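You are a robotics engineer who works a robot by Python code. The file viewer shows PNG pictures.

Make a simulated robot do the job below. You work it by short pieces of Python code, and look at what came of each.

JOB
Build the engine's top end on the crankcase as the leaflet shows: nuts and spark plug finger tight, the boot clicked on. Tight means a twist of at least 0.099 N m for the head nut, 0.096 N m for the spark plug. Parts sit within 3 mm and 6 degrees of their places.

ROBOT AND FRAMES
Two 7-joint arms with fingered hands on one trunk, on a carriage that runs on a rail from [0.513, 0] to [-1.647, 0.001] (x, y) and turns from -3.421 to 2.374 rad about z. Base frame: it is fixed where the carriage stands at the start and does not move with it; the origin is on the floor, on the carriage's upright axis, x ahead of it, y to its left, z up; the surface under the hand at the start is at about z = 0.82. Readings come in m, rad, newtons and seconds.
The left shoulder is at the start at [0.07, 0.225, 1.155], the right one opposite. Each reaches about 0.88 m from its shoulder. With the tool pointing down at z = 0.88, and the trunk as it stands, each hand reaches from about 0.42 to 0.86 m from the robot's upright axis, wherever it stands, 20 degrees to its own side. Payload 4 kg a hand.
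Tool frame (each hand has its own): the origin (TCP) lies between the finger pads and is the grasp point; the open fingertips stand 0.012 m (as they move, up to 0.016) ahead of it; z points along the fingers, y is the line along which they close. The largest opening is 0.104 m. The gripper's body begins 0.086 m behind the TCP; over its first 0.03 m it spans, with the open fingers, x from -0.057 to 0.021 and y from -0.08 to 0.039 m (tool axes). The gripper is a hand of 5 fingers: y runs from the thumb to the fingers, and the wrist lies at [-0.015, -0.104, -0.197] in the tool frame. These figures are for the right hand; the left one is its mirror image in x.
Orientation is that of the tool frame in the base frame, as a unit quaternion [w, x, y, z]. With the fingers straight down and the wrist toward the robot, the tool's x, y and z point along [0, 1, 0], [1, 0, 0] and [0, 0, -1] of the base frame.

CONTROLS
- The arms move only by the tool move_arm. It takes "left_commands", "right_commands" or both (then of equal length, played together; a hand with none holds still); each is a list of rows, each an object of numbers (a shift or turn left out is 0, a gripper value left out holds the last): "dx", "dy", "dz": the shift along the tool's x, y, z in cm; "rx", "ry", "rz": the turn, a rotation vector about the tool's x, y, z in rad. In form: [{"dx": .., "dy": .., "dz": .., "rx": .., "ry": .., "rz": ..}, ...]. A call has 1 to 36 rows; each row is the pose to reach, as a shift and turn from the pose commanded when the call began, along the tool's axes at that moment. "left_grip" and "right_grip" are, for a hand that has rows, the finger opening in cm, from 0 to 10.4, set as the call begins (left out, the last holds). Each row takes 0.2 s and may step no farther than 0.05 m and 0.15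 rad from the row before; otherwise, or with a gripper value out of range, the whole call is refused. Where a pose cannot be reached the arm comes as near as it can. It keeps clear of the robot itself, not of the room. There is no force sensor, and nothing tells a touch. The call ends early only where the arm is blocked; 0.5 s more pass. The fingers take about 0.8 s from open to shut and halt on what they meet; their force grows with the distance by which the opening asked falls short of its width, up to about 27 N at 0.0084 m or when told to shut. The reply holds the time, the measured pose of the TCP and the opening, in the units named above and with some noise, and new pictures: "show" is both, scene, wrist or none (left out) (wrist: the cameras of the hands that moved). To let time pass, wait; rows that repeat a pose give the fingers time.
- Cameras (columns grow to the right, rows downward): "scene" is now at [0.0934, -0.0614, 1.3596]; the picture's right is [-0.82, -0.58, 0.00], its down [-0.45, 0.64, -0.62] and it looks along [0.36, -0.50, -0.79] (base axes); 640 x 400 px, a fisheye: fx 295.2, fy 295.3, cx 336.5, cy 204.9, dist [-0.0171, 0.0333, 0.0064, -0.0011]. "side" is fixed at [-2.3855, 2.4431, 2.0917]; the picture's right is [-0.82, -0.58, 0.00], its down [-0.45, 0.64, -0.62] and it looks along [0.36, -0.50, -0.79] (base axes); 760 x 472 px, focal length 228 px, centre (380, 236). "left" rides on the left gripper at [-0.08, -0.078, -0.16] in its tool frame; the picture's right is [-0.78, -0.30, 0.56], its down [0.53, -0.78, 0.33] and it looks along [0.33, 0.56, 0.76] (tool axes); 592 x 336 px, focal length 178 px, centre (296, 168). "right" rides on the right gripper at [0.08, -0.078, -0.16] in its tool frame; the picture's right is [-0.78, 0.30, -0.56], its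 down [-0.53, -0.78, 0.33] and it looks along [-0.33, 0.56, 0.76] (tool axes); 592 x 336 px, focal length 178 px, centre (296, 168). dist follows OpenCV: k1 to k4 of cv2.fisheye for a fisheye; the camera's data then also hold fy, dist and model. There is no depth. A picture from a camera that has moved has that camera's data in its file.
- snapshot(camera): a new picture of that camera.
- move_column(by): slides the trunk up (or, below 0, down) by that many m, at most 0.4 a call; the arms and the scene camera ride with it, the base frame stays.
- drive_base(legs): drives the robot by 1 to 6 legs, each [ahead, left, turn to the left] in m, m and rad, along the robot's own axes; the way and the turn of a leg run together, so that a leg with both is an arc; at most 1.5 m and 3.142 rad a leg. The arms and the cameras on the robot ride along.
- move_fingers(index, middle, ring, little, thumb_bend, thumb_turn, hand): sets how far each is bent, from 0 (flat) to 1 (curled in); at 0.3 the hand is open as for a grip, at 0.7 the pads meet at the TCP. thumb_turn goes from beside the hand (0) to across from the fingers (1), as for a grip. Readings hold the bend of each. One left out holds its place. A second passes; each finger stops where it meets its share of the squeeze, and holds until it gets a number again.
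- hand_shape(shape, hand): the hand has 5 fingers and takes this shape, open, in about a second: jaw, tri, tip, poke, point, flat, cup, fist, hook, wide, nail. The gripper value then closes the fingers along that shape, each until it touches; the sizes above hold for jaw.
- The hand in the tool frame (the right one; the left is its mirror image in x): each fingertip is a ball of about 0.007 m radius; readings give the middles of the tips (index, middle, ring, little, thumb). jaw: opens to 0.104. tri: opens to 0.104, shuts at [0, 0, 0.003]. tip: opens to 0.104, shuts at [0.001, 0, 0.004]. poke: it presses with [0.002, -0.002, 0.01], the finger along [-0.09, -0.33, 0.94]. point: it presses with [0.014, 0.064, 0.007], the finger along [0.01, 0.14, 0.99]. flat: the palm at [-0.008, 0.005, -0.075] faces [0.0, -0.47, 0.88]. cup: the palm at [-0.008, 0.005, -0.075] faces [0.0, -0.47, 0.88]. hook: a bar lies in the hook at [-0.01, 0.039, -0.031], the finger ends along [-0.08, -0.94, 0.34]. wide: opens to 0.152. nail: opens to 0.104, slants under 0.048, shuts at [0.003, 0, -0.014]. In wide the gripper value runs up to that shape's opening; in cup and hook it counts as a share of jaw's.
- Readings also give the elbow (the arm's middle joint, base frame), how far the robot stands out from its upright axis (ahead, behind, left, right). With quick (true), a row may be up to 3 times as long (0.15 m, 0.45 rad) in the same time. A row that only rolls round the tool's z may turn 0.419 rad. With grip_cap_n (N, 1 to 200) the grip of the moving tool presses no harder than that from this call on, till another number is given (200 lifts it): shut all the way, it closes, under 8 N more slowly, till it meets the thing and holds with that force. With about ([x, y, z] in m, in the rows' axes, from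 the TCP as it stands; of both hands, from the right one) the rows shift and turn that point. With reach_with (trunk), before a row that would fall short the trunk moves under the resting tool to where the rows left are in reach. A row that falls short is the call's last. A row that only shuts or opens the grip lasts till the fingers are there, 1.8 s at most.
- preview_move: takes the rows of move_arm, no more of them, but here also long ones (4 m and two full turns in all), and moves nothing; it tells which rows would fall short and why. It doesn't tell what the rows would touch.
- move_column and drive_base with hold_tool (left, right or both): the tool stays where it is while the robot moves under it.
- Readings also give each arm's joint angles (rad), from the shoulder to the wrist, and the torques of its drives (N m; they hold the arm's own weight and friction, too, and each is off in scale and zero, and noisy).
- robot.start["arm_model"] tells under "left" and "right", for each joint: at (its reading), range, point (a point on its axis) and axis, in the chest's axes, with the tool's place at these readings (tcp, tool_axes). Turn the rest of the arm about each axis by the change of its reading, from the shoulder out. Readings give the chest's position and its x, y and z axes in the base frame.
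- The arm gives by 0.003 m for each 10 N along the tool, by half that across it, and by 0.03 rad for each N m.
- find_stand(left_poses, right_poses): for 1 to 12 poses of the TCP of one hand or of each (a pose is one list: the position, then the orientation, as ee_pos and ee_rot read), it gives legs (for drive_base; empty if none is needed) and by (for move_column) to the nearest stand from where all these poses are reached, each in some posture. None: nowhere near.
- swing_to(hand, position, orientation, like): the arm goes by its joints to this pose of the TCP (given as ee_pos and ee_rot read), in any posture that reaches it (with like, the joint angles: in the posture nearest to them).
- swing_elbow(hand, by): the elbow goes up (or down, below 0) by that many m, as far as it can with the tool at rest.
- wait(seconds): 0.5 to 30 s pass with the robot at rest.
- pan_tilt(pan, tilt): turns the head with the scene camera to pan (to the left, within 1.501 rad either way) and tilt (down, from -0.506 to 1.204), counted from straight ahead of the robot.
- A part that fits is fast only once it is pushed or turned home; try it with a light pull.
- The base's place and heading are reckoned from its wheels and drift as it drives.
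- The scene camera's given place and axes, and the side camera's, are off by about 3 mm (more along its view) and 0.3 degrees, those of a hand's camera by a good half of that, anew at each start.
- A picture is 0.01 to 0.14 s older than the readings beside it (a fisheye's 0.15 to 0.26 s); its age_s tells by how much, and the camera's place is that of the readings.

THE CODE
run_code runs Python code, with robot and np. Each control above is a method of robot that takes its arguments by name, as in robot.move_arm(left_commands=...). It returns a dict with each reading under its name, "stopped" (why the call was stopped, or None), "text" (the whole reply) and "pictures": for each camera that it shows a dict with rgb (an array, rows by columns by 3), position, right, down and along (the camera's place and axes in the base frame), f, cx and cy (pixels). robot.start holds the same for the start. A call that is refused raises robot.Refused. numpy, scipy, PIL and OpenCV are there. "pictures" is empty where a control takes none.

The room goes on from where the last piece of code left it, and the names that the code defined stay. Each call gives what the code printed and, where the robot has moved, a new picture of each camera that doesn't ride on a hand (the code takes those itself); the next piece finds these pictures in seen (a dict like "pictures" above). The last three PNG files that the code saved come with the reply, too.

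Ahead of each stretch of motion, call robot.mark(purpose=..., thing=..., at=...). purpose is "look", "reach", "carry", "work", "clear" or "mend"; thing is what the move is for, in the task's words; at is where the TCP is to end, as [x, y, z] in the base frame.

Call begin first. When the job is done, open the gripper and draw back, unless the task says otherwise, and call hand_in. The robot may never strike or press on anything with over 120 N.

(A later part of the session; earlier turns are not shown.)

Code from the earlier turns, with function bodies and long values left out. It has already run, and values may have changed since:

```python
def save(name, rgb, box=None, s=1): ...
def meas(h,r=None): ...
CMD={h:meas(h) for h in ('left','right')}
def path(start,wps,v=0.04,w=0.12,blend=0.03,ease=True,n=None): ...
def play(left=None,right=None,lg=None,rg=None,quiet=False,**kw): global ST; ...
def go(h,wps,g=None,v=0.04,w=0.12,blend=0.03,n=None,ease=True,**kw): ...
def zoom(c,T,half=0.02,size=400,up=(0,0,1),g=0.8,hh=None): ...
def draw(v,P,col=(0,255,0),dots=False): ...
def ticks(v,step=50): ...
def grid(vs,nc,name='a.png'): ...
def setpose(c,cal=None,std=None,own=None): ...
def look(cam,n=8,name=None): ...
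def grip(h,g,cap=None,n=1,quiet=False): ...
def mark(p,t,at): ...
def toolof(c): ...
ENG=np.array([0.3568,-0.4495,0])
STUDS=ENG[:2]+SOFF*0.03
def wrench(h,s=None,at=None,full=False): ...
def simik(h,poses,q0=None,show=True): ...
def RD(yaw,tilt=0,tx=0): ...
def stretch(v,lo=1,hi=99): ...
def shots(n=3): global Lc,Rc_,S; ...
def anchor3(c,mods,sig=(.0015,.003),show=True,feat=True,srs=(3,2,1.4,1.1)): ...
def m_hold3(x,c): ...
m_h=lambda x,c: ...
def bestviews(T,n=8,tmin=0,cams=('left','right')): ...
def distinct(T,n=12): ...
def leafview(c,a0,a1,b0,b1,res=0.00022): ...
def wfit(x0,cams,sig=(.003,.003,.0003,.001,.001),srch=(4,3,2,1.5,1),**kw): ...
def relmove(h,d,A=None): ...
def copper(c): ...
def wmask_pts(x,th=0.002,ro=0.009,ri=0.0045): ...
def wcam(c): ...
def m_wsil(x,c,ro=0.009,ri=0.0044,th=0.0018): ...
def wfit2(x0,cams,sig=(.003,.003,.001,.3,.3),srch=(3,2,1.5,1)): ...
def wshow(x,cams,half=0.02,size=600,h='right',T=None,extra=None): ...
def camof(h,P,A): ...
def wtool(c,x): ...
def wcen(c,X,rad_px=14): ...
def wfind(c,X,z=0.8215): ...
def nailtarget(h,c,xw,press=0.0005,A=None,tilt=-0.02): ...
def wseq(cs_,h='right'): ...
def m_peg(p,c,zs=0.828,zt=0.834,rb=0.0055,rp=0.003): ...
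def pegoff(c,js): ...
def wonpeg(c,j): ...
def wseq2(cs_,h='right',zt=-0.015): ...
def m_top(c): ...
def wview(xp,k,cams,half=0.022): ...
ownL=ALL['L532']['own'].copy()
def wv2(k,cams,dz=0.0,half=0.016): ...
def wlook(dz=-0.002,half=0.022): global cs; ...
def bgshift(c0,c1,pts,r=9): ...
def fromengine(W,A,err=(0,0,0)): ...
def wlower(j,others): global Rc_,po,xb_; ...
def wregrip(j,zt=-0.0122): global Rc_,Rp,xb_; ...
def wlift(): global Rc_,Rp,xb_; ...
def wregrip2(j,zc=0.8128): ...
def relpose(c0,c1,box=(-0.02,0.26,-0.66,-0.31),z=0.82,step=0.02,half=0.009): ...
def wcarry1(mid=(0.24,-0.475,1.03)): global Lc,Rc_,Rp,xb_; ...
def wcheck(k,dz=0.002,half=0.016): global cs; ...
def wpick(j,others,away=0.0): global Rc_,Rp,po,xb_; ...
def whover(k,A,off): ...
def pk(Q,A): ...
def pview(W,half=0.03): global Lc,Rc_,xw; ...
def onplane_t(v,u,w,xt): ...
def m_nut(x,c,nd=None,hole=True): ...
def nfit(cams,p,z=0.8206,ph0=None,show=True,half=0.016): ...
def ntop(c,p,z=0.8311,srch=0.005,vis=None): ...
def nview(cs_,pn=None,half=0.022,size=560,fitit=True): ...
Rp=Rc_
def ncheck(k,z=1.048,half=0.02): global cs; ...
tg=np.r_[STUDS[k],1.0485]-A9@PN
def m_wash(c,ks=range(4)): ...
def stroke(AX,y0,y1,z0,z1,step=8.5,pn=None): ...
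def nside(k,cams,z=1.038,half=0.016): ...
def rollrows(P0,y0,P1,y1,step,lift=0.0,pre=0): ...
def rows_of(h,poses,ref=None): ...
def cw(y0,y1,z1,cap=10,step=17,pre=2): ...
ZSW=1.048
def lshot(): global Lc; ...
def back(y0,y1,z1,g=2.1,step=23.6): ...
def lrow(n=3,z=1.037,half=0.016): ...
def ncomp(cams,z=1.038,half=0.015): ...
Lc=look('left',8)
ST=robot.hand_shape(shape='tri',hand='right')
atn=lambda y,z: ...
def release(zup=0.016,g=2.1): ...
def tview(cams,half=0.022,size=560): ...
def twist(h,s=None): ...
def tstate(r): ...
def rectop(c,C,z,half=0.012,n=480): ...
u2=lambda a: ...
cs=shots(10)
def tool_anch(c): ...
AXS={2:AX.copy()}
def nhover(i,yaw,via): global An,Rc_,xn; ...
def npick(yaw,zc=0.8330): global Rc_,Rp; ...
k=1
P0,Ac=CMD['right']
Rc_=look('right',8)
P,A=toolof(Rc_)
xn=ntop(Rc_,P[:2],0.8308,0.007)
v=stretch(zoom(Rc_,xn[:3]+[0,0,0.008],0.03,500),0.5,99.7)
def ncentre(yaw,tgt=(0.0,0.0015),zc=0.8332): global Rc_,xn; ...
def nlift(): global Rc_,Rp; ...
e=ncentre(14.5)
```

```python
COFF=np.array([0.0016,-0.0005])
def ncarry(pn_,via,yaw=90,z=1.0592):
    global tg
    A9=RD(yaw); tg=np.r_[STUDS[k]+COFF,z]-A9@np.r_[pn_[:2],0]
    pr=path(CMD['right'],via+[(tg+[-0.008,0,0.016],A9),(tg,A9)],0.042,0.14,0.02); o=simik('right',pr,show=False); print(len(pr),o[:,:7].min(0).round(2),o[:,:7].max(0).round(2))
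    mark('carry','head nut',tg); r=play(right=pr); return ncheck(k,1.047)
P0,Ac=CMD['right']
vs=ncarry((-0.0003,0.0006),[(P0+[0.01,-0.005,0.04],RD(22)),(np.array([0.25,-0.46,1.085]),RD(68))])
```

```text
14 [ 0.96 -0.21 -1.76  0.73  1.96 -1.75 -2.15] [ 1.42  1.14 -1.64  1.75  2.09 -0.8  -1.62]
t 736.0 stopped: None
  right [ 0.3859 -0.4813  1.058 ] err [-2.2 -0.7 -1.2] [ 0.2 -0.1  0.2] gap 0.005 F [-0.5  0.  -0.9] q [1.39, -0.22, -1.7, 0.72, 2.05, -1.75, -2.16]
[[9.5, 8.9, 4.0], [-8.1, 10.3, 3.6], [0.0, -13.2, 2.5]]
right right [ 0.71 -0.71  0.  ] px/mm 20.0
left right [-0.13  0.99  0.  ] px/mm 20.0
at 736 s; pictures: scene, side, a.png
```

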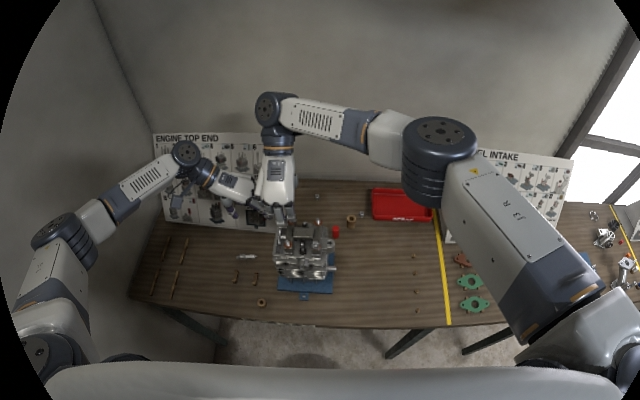

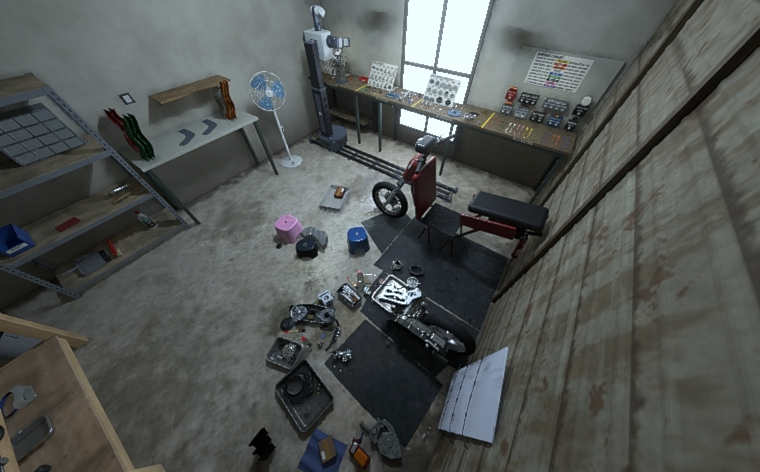

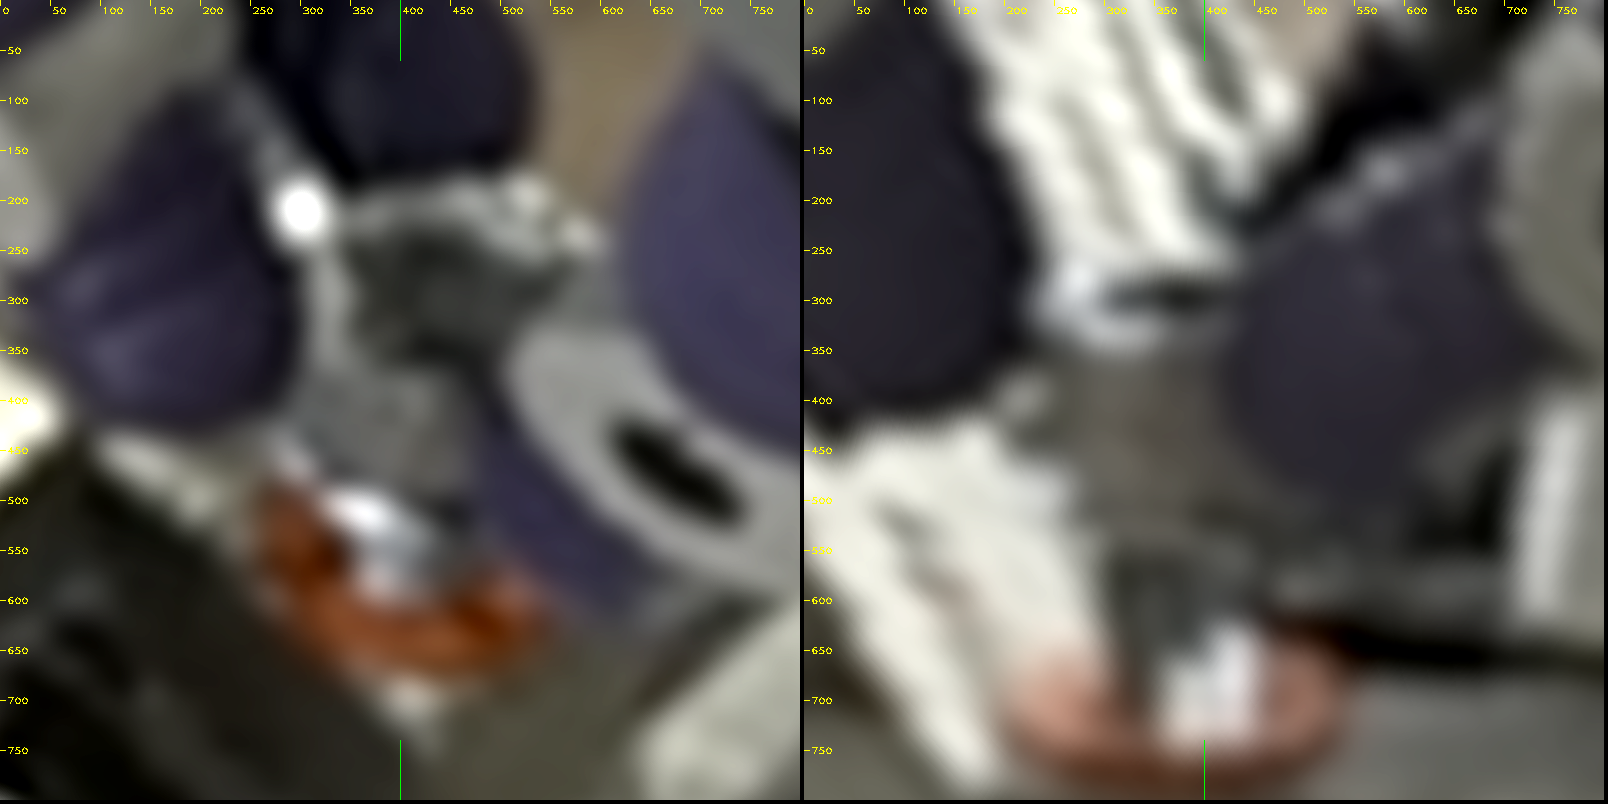

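```python
anchor3(Rc_,m_top(Rc_)+m_wash(Rc_,[0,1,3]))
v=stretch(zoom(Rc_,np.r_[STUDS[k],1.04],0.03,800),0.5,99.7); draw(v,Rc_['SP'],dots=True); ticks(v,50)
v2=stretch(zoom(Rc_,np.r_[ENG[:2],1.035],0.07,800),0.5,99.7); draw(v2,Rc_['SP'],dots=True)
grid([v,v2],2,'a.png')
```

```text
anchor R788 0 202 [-1.9 -1.4  0.7 -1.6  2.6 -0.8]
at 736 s; pictures: a.png
```

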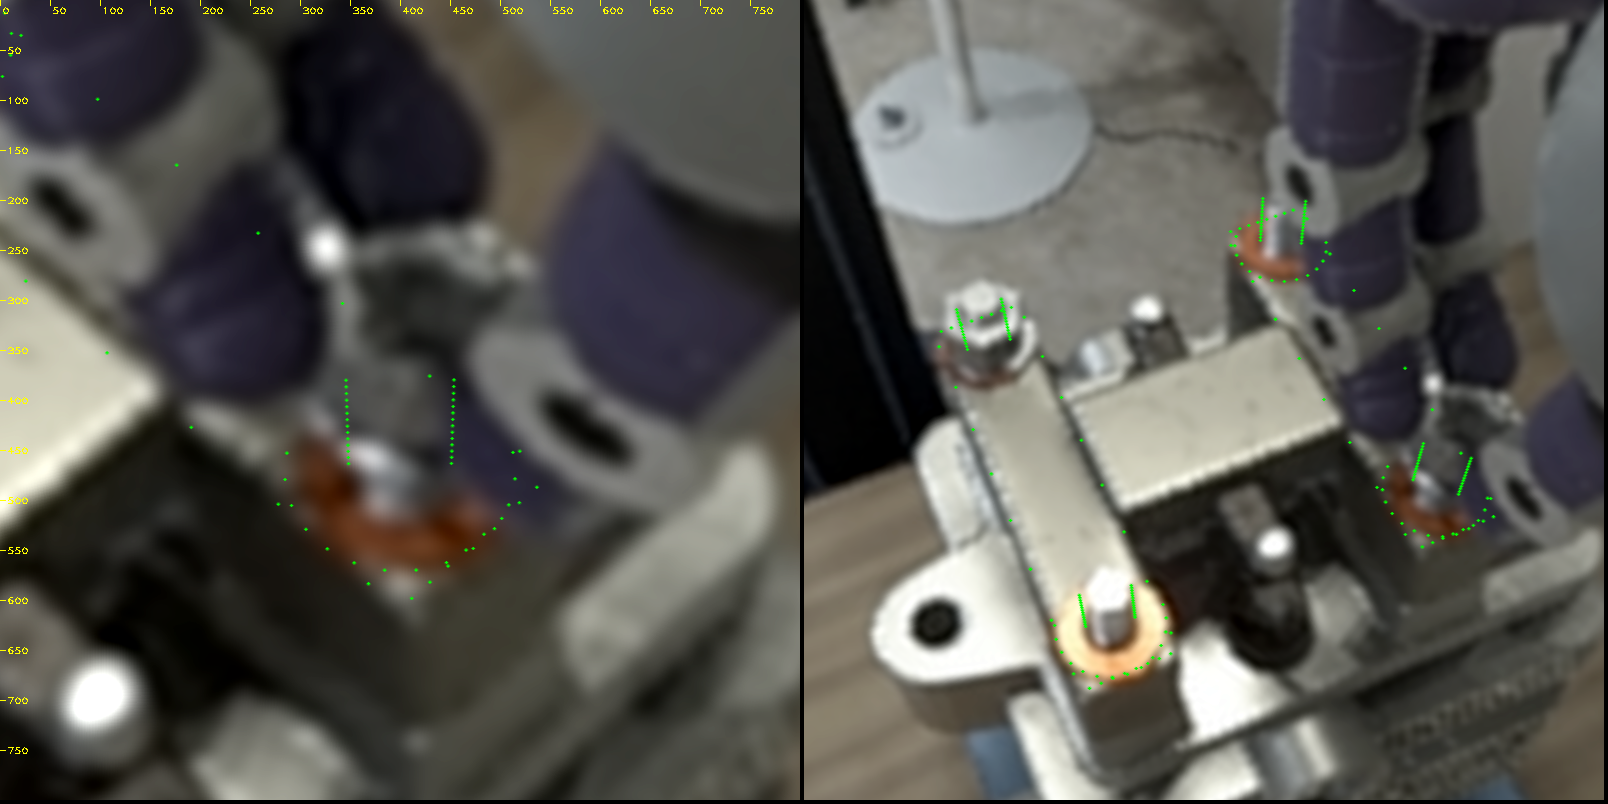

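```python
P0,Ac=CMD['right']
r=play(right=[(P0+[-0.001,0.0002,0],Ac),(P0+[-0.001,0.0002,-0.003],Ac)]); vs=ncheck(k,1.044)
```

```text
t 736.8 stopped: None
  right [ 0.3876 -0.4806  1.0552] err [ 0.5 -0.2 -1. ] [ 0.1 -0.   0.1] gap 0.005 F [-0.3  0.4 -1.3] q [1.39, -0.22, -1.7, 0.72, 2.05, -1.75, -2.16]
[[9.5, 8.9, 4.0], [-8.1, 10.3, 3.6], [0.0, -13.2, 2.5]]
right right [ 0.71 -0.7   0.  ] px/mm 20.0
left right [-0.13  0.99  0.  ] px/mm 20.0
at 737 s; pictures: scene, side, a.png
```

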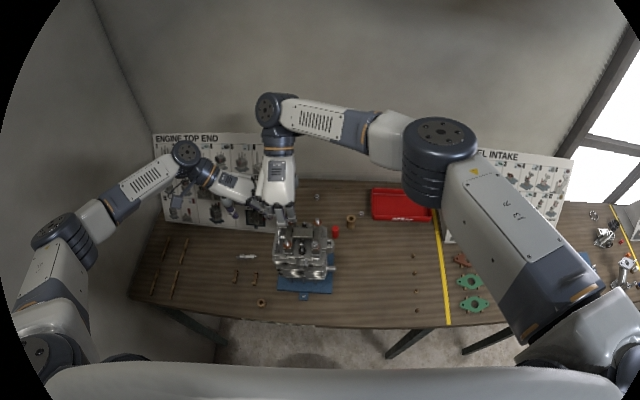

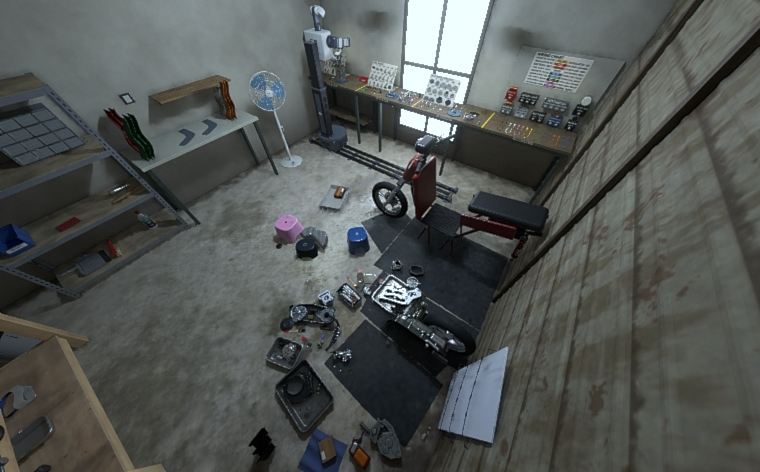

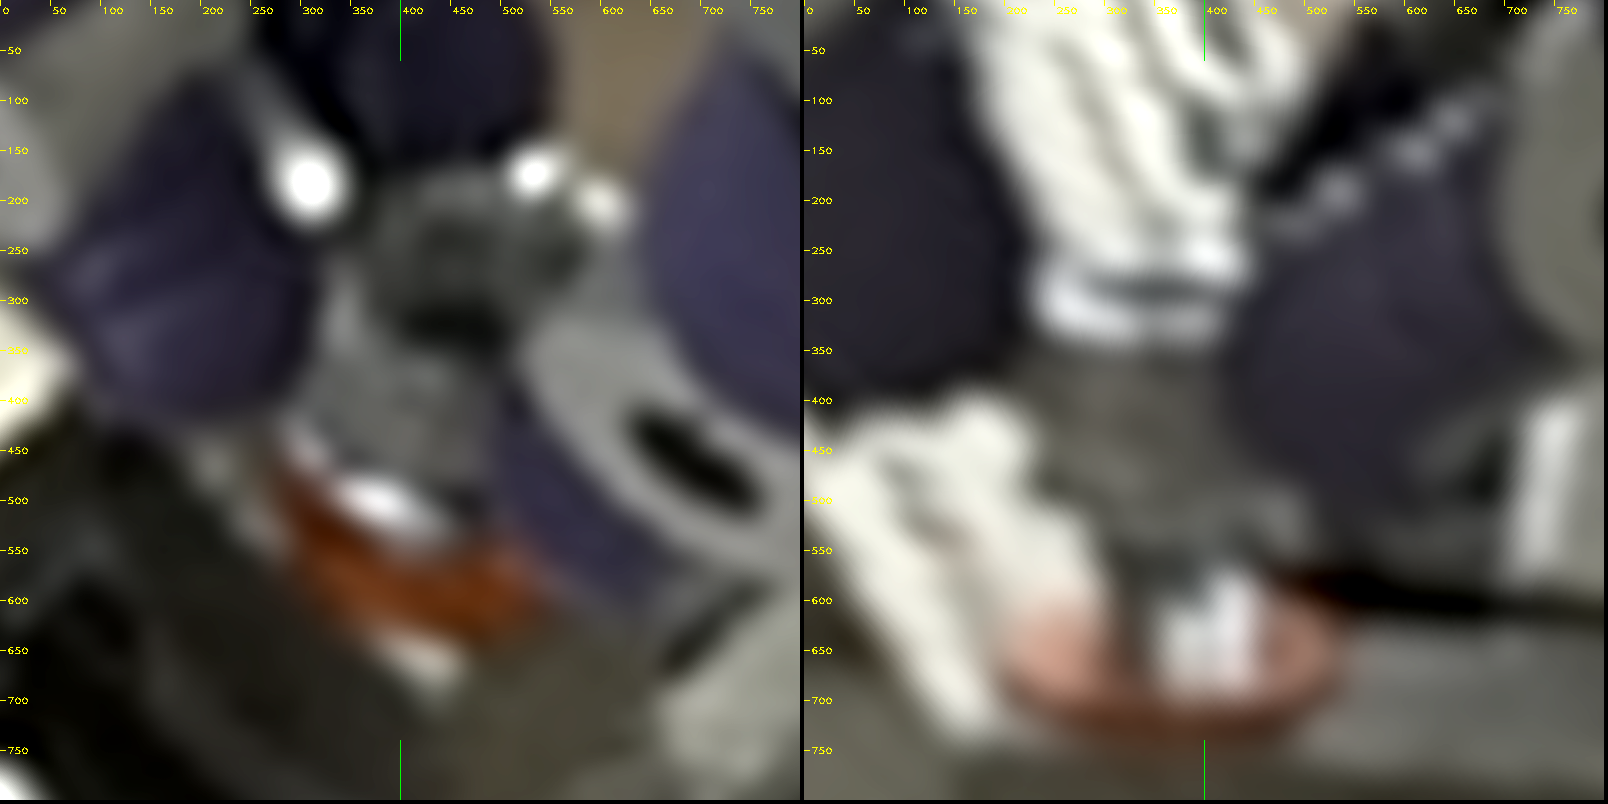

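```python
P0,Ac=CMD['right']; PN=np.array([-0.0003,0.0006,0]); AX=P0+Ac@PN+[-0.0002,0.0002,0]
ZO=lambda y:np.interp(y,[-110,0,90,130],[0,0.001,0.0028,0.003])
atn=lambda y,z:(np.r_[AX[:2],z+ZO(y)]-RD(y)@PN,RD(y))
def cw(y0,y1,z0,z1,cap=8,step=19,pre=2,lead=[]):
    n=int(np.ceil(abs(y1-y0)/step))+1; w=np.ones(n); w[0]=w[-1]=0.5; u=np.cumsum(w)/w.sum()
    pr=lead+[atn(y0,z0)]*pre+[atn(y0+(y1-y0)*s,z0+(z1-z0)*s) for s in u]
    mark('work','head nut',pr[-1][0]); r=play(right=pr,rg=0,grip_cap_n=cap,quiet=True); tstate(r); return r
def back(y0,y1,z0,z1,g=2.1,step=23.6):
    s_=np.sign(y1-y0); n=int(np.ceil((abs(y1-y0)-14)/step)); zs=max(ZSW,z0)
    pr=[atn(y0,(z0+zs)/2)]+[atn(y,zs) for y in np.linspace(y0+s_*7,y1-s_*7,n+1)]+[atn(y1,(zs+z1)/2 if zs-z1>0.003 else z1)]
    if zs-z1>0.003: pr.append(atn(y1,z1))
    r=play(right=pr,rg=g,quiet=True); print(r['t'],'back',r['stopped'],'F',wrench('right').round(1),'z',r['right_ee_pos'][2],'vs',round(z1,4)); return r
r=play(right=[atn(90,1.051),atn(90,1.0478)]); LS=[]; lshot()
print(robot.preview_move(right_commands=rows_of('right',[atn(y,1.047) for y in (45,0,-45,-90,-110,0,90,130)]))['text'][:150])
r=cw(90,-110,1.0478,1.0468,cap=6,step=14,pre=0); lshot(); lrow(2,1.04,0.02)
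```

```text
t 737.6 stopped: None
  right [ 0.387  -0.4815  1.0505] err [ 0.1 -1.3 -0.1] [-0.1  0.1  0.2] gap 0.0068 F [-1.3  1.4 -1.6] q [1.38, -0.22, -1.7, 0.72, 2.04, -1.74, -2.17]
right hand would fall short: row 8 (row 8: the arm would meet the robot's body; short by 0.0 m and 0.192 rad; the last pose is in reach with the trunk
741.1 tips [[9.5, 8.9, 4.0], [-8.2, 8.8, 5.0], [-0.3, -11.1, 3.3]] F_t [-2.9  3.   2.7] twist -0.024 z 1.0488
at 741 s; pictures: scene, side, a.png
```

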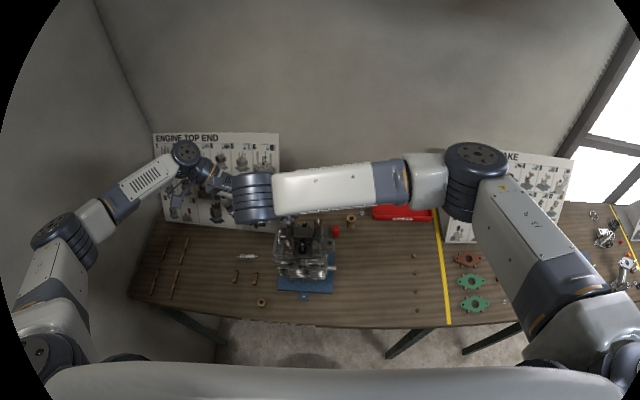

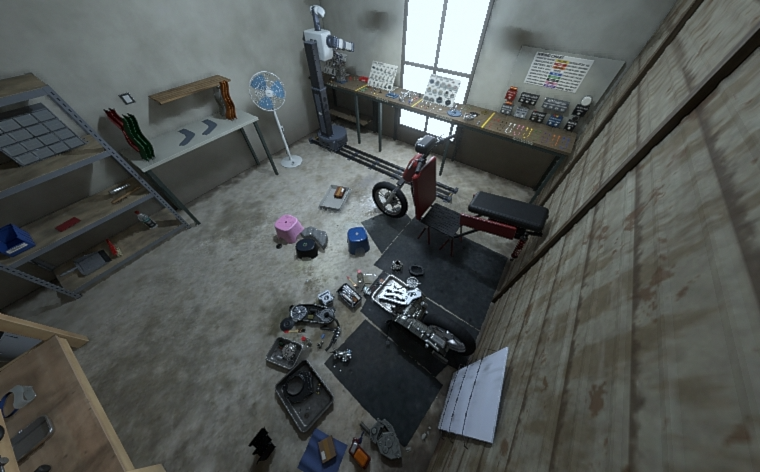

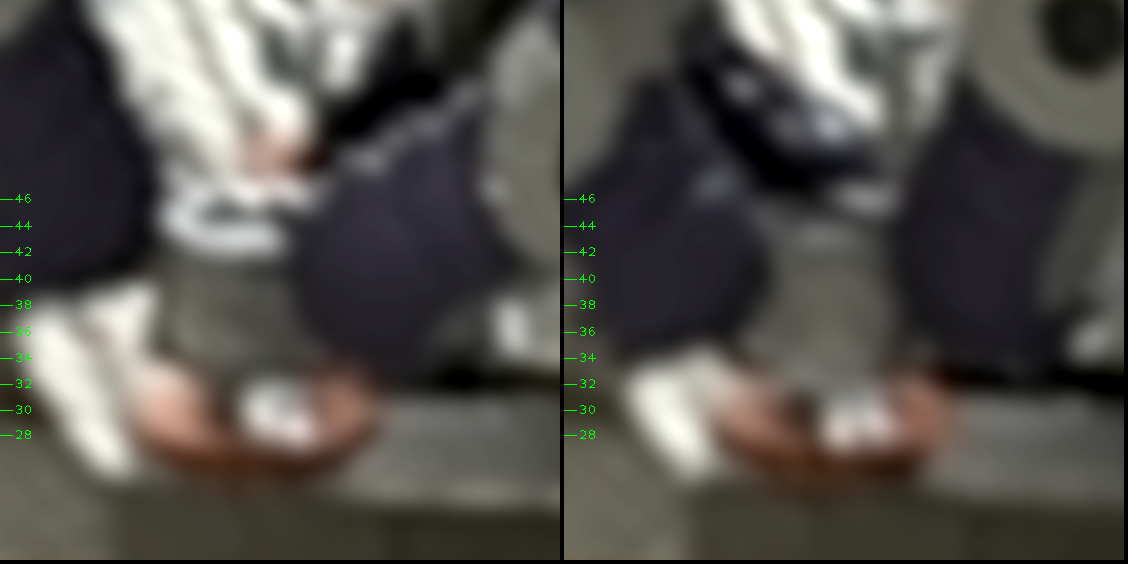

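```python
for ys in ([-120,-130],[-30,40,110,-30,-130]):
    print(robot.preview_move(right_commands=rows_of('right',[atn(y,1.047) for y in ys]))['text'].split('\n')[0][:300])
print(ST["right joints allow a turn about the tool's z of"],ST['right_joint angles'])
P,A=RD(-110),None
c=camof('right',*atn(-130,1.045)); print(c if not isinstance(c,dict) else c['position'],Lc['position'],meas('left')[0])
```

```text
every row is in reach
every row is in reach
[1.222, -3.84] [1.26, -0.03, -1.66, 1.609, 0.679, -1.798, 2.004]
[ 0.4991 -0.4724  1.2054] [ 0.6218 -0.448   1.1222] [ 0.5031 -0.525   0.979 ]
at 741 s; pictures: scene, side
```

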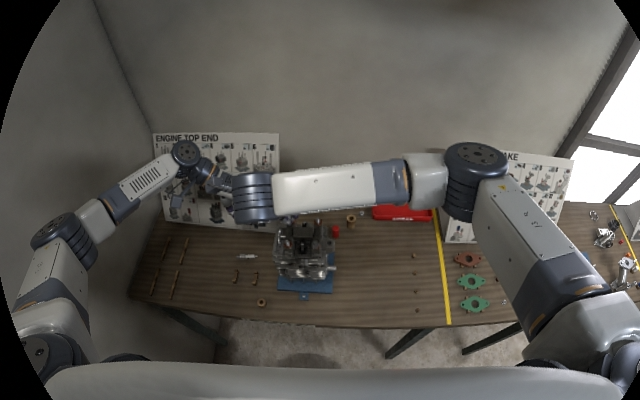

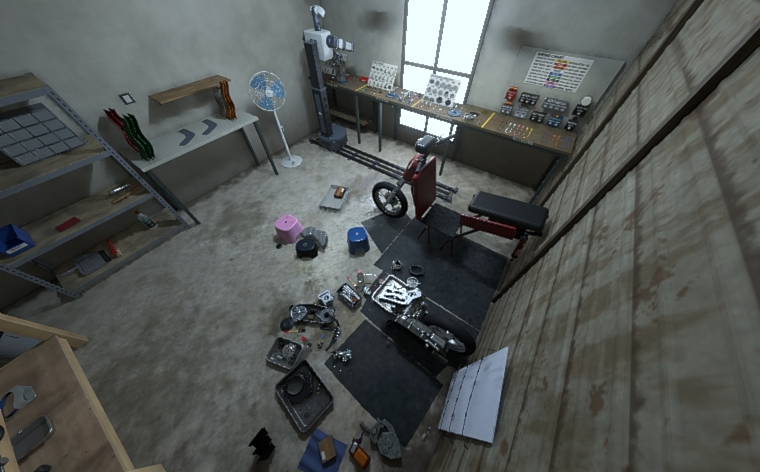

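```python
AX=AX+[0.0006,-0.0003,0]
def back(y0,y1,z0,g=2.1,step=23.6):
    s_=np.sign(y1-y0); n=int(np.ceil((abs(y1-y0)-14)/step)); zs=max(ZSW,z0)
    pr=[atn(y0,(z0+zs)/2)]+[atn(y,zs) for y in np.linspace(y0+s_*7,y1-s_*7,n+1)]+[atn(y1,zs)]
    r=play(right=pr,rg=g,quiet=True); print(r['t'],'back',r['stopped'],'F',wrench('right').round(1),'z',r['right_ee_pos'][2],'vs',round(CMD['right'][0][2],4)); return r
def cycles(n,yE,y0,y1,z,cap=7):
    for i in range(n):
        r=back(yE,y0,z)
        if r['stopped']: break
        r=cw(y0,y1,z,z-0.00125*(y0-y1)/360,cap=cap,pre=3); z-=0.00125*(y0-y1)/360; yE=y1; lshot()
        if r['stopped']: break
    return z
z=cycles(3,-110,108,-132,1.0473); print(z); lrow(3)
```

```text
744.3 back None F [-0.6  0.1 -2.1] z 1.0513 vs 1.0509
748.7 tips [[7.7, 6.7, 2.4], [-8.9, 11.2, 3.0], [-0.5, -11.2, 3.4]] F_t [-2.4  2.9  3.7] twist -0.048 z 1.0484
752.9 back None F [-0.1  0.4 -1.9] z 1.0523 vs 1.0509
756.8 tips [[9.3, 6.0, 4.1], [-9.0, 8.9, 3.9], [0.0, -12.4, 2.1]] F_t [-0.4  1.4  4.6] twist -0.059 z 1.0474
760.3 back None F [-0.9 -0.2 -0.6] z 1.0514 vs 1.0509
764.3 tips [[8.5, 5.8, 3.6], [-9.6, 9.0, 4.4], [-0.3, -12.3, 3.3]] F_t [-1.9  1.4  3.3] twist -0.075 z 1.0478
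1.0448000000000002
at 764 s; pictures: scene, side, a.png
```

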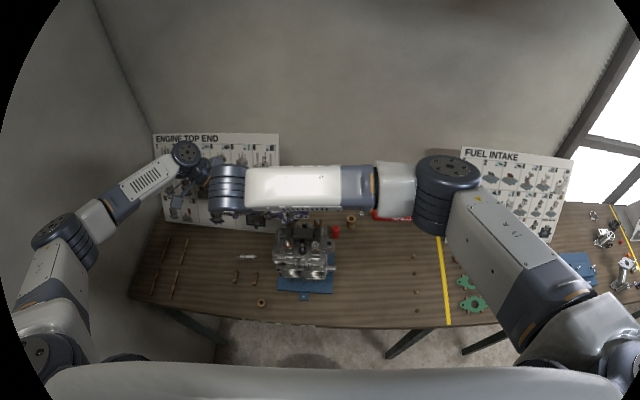

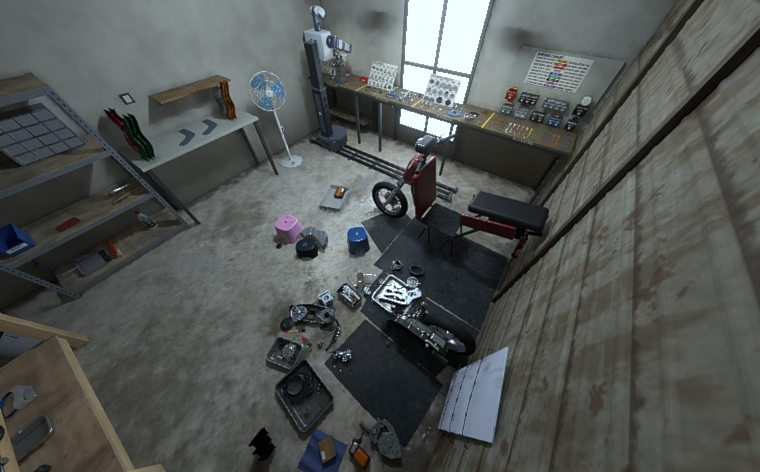

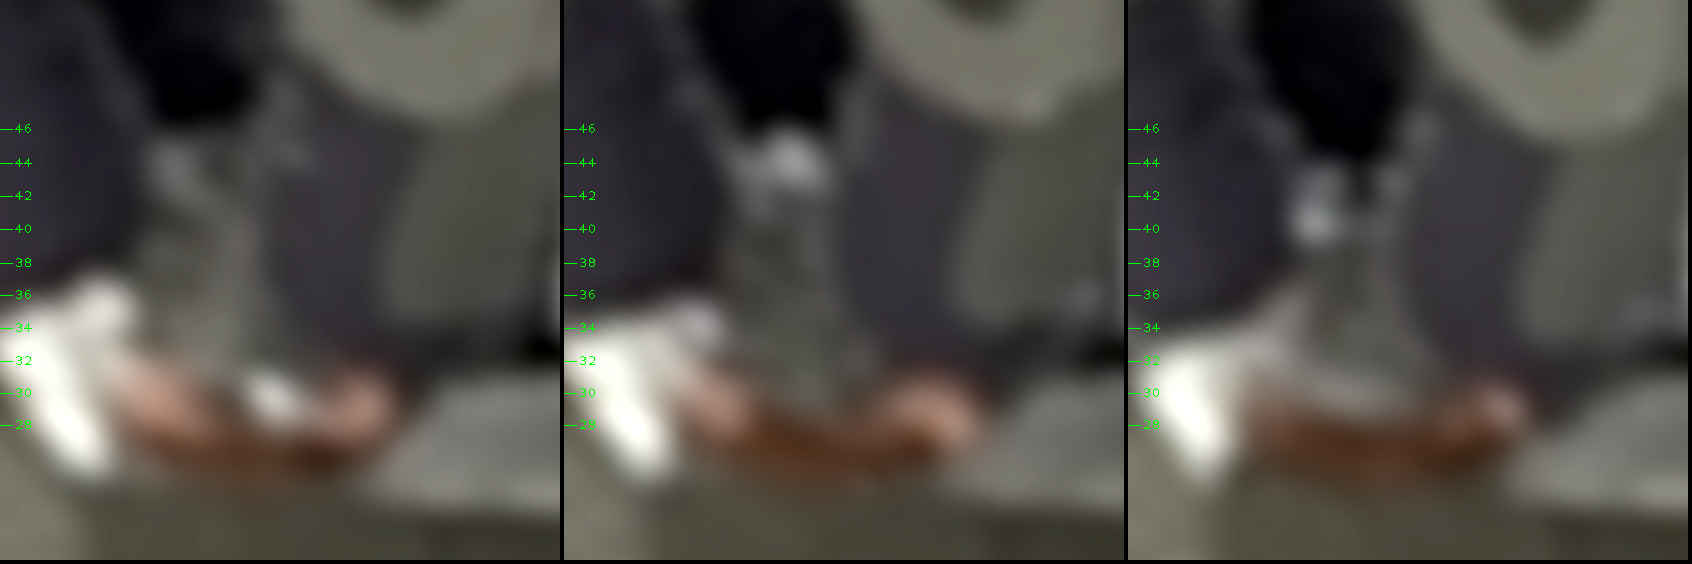

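```python
ZO=lambda y:np.interp(y,[-132,0,90,130],[0.0008,0.0012,0.0024,0.0026])
z=cycles(2,-132,108,-132,z); print(z)
def nlook(zup=0.008):
    global cs
    r=release(zup); cs=shots(12); Lc['own']=ownL.copy(); setpose(Lc); anchor3(Rc_,m_top(Rc_)+m_wash(Rc_),show=False)
    vs=nside(k,(Rc_,Lc)); im=rectop(Rc_,STUDS[k],1.0405,n=400); save('b.png',im)
nlook()
```

```text
767.8 back None F [-0.1  0.2 -1.4] z 1.0508 vs 1.0505
771.7 tips [[8.4, 7.2, 4.5], [-9.3, 8.6, 3.8], [0.4, -10.1, 2.6]] F_t [-2.5  2.4  3.2] twist -0.04 z 1.0462
775.1 back None F [-0.1 -0.4 -0.6] z 1.0502 vs 1.0505
779.1 tips [[8.2, 5.8, 4.5], [-8.6, 6.8, 4.1], [0.5, -12.1, 1.6]] F_t [-0.4 -0.2  3. ] twist 0.04 z 1.0447
1.0431333333333337
at 781 s; pictures: scene, side, a.png, b.png
```

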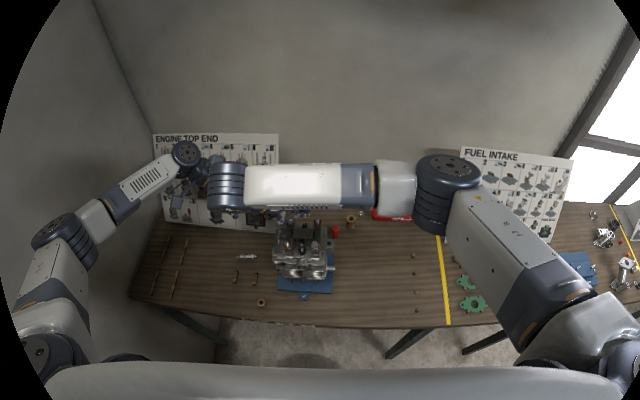

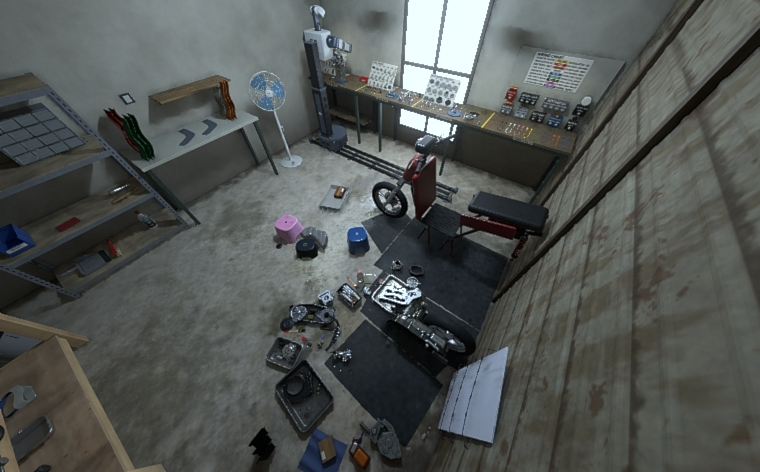

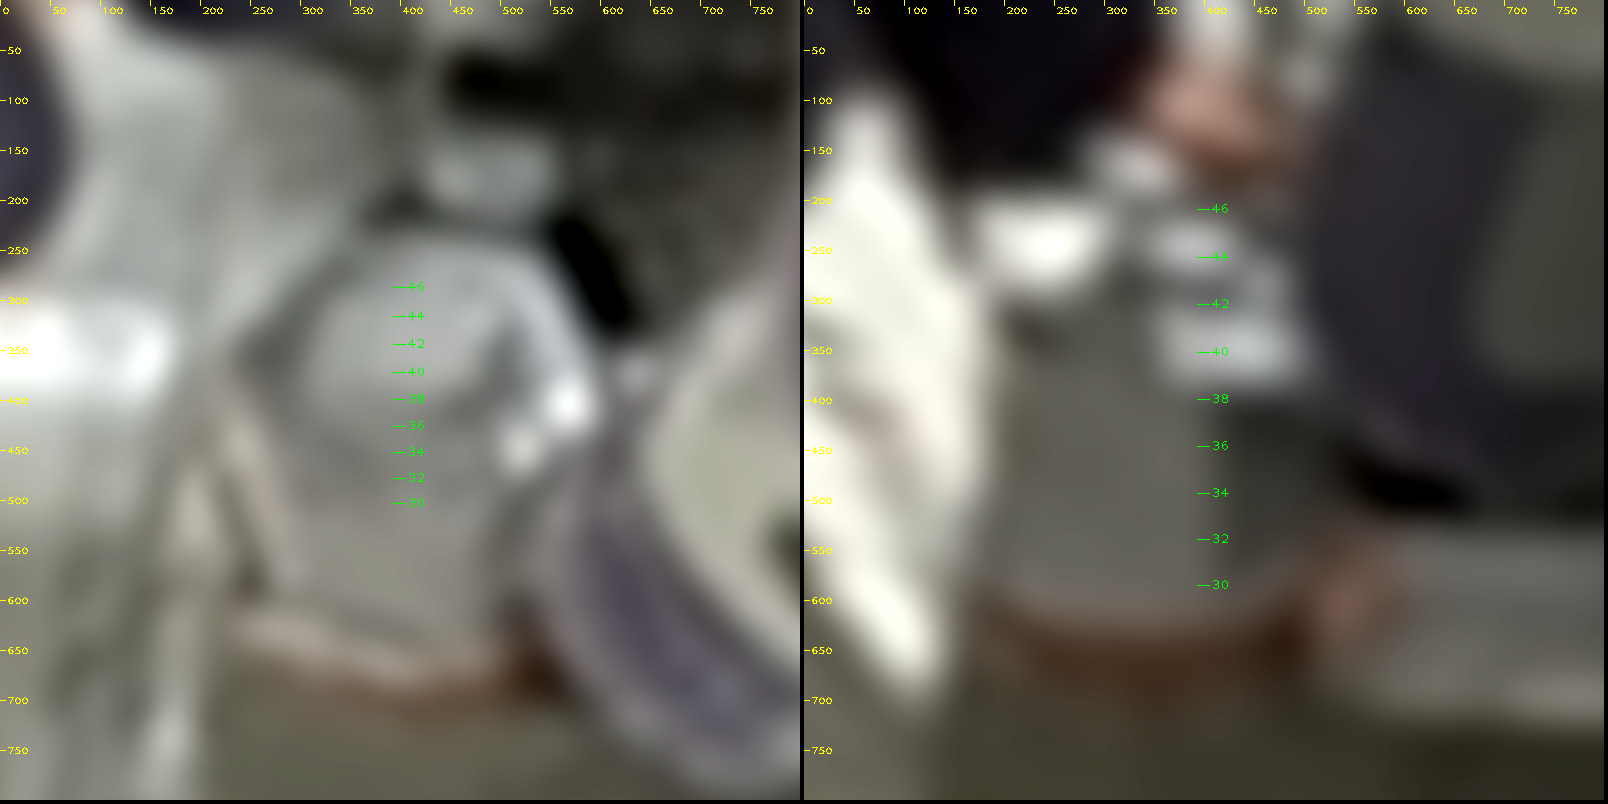

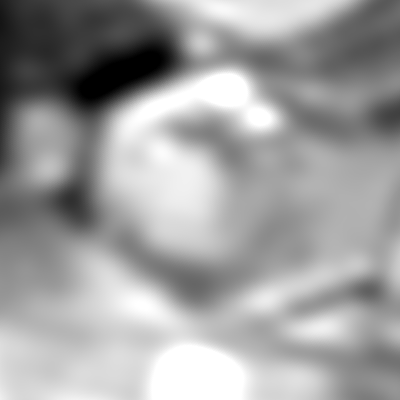

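```python
def swing(y1,zs=None,g=2.1,step=23.6):
    P0,Ac=CMD['right']; y0=np.degrees(np.arctan2(Ac[1,1],Ac[0,1])); s_=np.sign(y1-y0); n=max(1,int(np.ceil((abs(y1-y0)-14)/step))); z0=P0[2]-ZO(y0); zs=zs or ZSW
    ys=np.linspace(y0+s_*7,y1-s_*7,n+1); pr=[atn(y,max(zs,z0-0.0008*(i+1))) for i,y in enumerate(ys)]+[atn(y1,zs)]
    r=play(right=pr,rg=g,quiet=True); return r
Ra=Rc_; r=swing(48); r=cw(48,-102,1.0431,1.0428,cap=8,step=14,pre=3); nlook()
```

```text
786.8 tips [[8.8, 8.9, 3.1], [-8.7, 8.5, 3.8], [-1.7, -11.0, 3.2]] F_t [-2.7  2.7  2. ] twist -0.01 z 1.0427
at 788 s; pictures: scene, side, a.png, b.png
```

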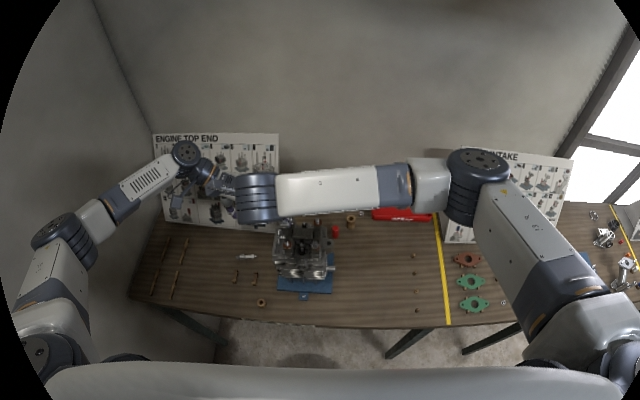

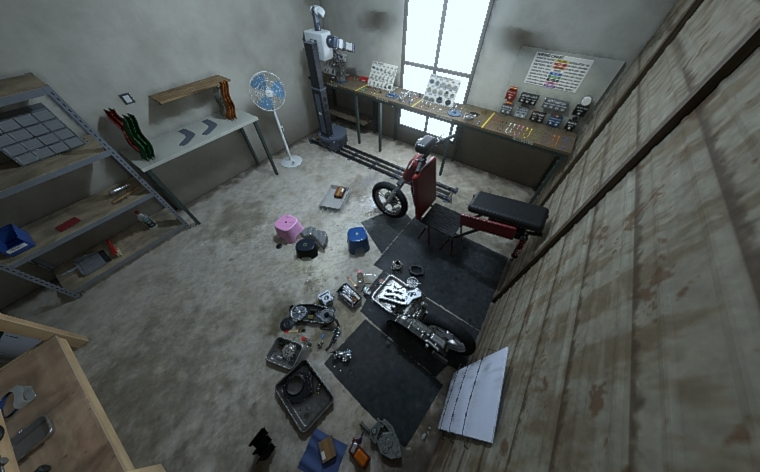

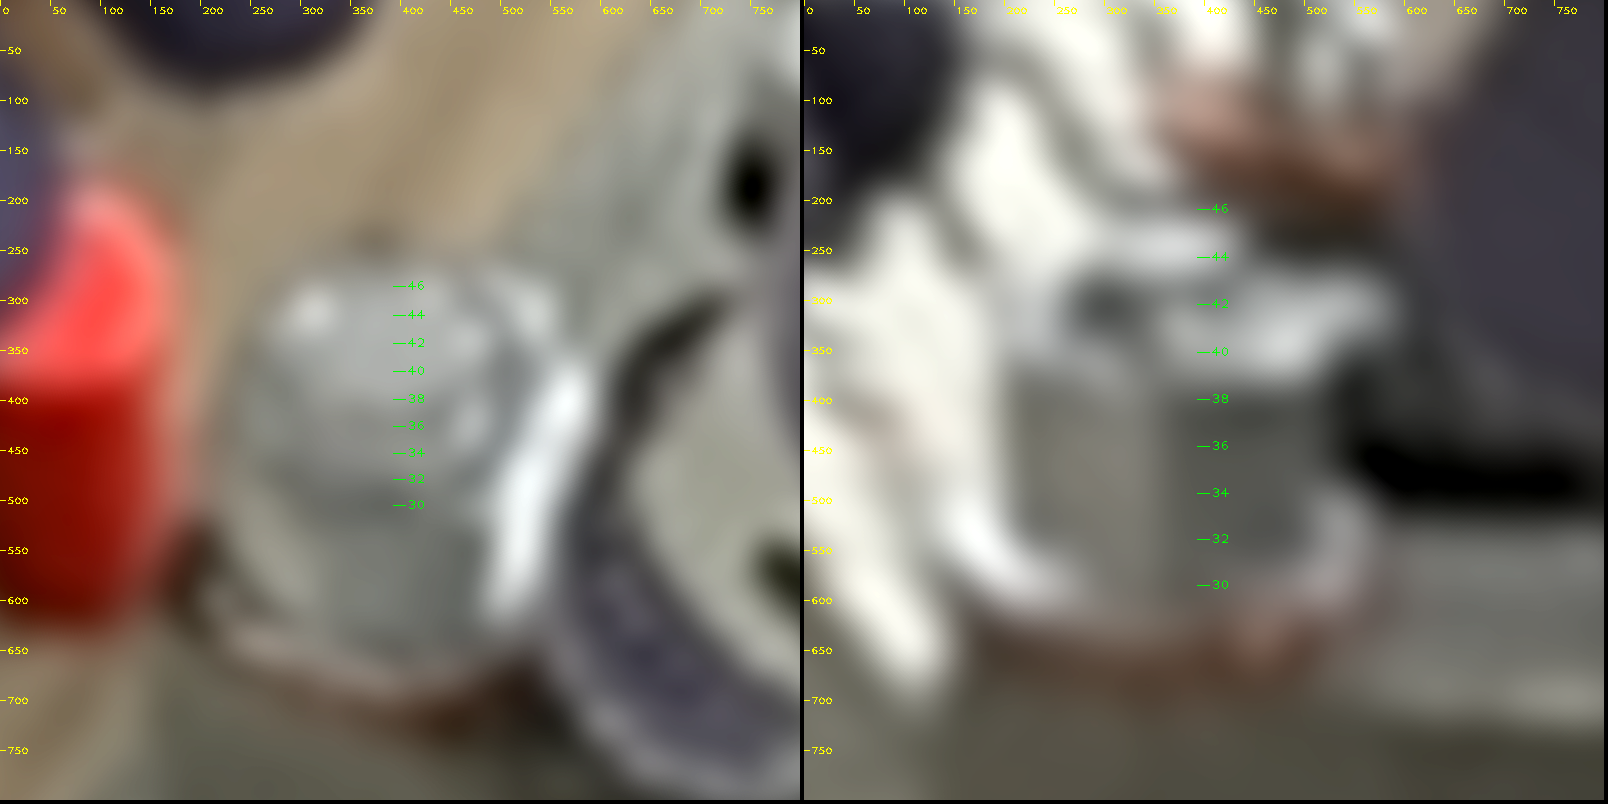

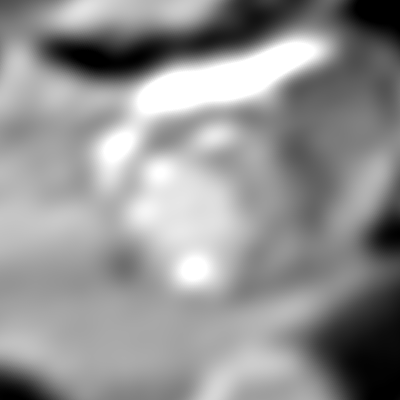

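```python
AXS[1]=AX.copy(); P0,Ac=CMD['right']; mark('clear','head nut',P0+[0,0,0.02])
nhover(1,-76,[(P0+[0,0,0.02],Ac),(np.array([0.30,-0.555,1.06]),RD(-90))])
```

```text
10 [ 1.06  0.03 -1.76  1.04  0.6  -1.75  1.13] [ 1.31  0.39 -1.62  1.74  0.65 -0.62  1.85]
t 790.4 stopped: None
  right [ 0.2133 -0.6514  0.8506] err [-1.  -0.6  0.6] [0.1 0.1 0. ] gap 0.0287 F [-1.   1.3  1.6] q [1.07, 0.32, -1.77, 1.05, 0.61, -0.62, 1.13]
[ 0.2143 -0.6506  0.8206 -0.2821] -16.162519392672586 [ 1.4  2.  32.2]
at 790 s; pictures: scene, side, a.png
```

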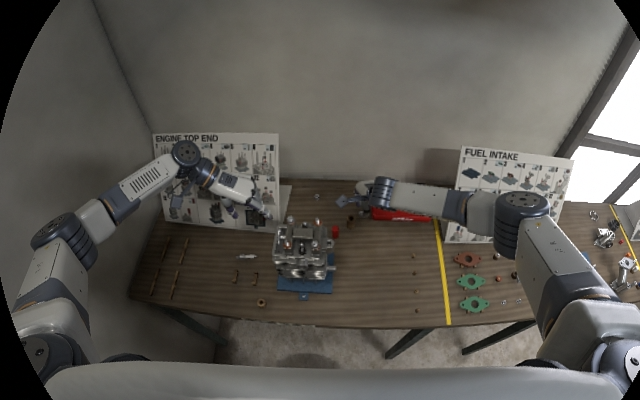

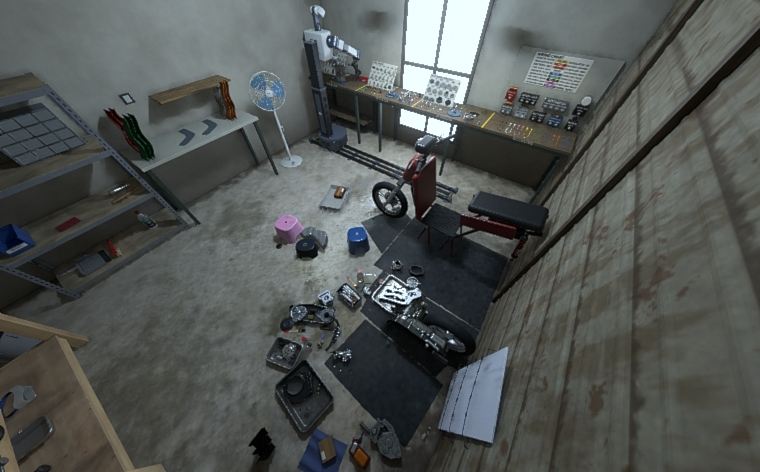

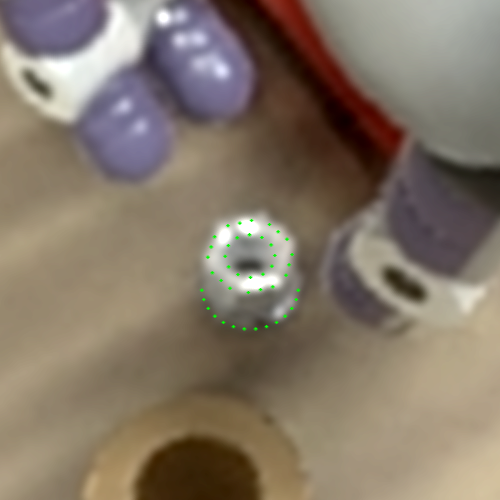

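```python
k=3; e=ncentre(-76,tgt=(0.0003,0.0012))
if abs(e[0])<0.0011 and wrench('right')[2]>-2.5: pn=nlift()
```

```text
t 791.3 stopped: None
  right [ 0.2157 -0.6521  0.8334] err [ 0.2 -0.7  0.2] [ 0.1  0.1 -0.1] gap 0.0287 F [-0.3  0.5  0.6] q [1.04, 0.28, -1.76, 0.98, 0.6, -0.59, 1.13]
nut in tool [-0.7  0.3 13.3] 62
t 792.6 stopped: None
  right [ 0.2158 -0.652   0.8337] err [ 0.3 -0.6  0.5] [ 0.1  0.1 -0.1] gap 0.0085 F [ 0.3 -0.7 -1.7] q [1.04, 0.28, -1.76, 0.98, 0.6, -0.59, 1.13]
   tips [[0.0081, 0.0072, 0.004], [-0.0094, 0.0115, 0.0035], [-0.026, -0.0068, -0.0546], [-0.0359, -0.0078, -0.0617], [0.0001, -0.0144, 0.0031]]
t 793.8 stopped: None
  right [ 0.2148 -0.6513  0.8546] err [-0.7  0.1 -0.6] [ 0.1  0.1 -0.1] gap 0.0 F [-0.1 -0.2  0. ] q [1.07, 0.32, -1.75, 1.06, 0.61, -0.64, 1.12]
R810 792.6 nut in tool [-2.6 -1.  13.5] hex-yaw 2 tips [[8.1, 7.2, 4.0], [-9.4, 11.5, 3.5], [0.1, -14.4, 3.1]]
R811 793.8 nut in tool [-2.8  3.1 13.5] hex-yaw 16 tips [[8.7, 3.2, 3.8], [-9.2, 7.2, 4.3], [-0.5, -8.4, 3.6]]
at 794 s; pictures: scene, side, a.png
```

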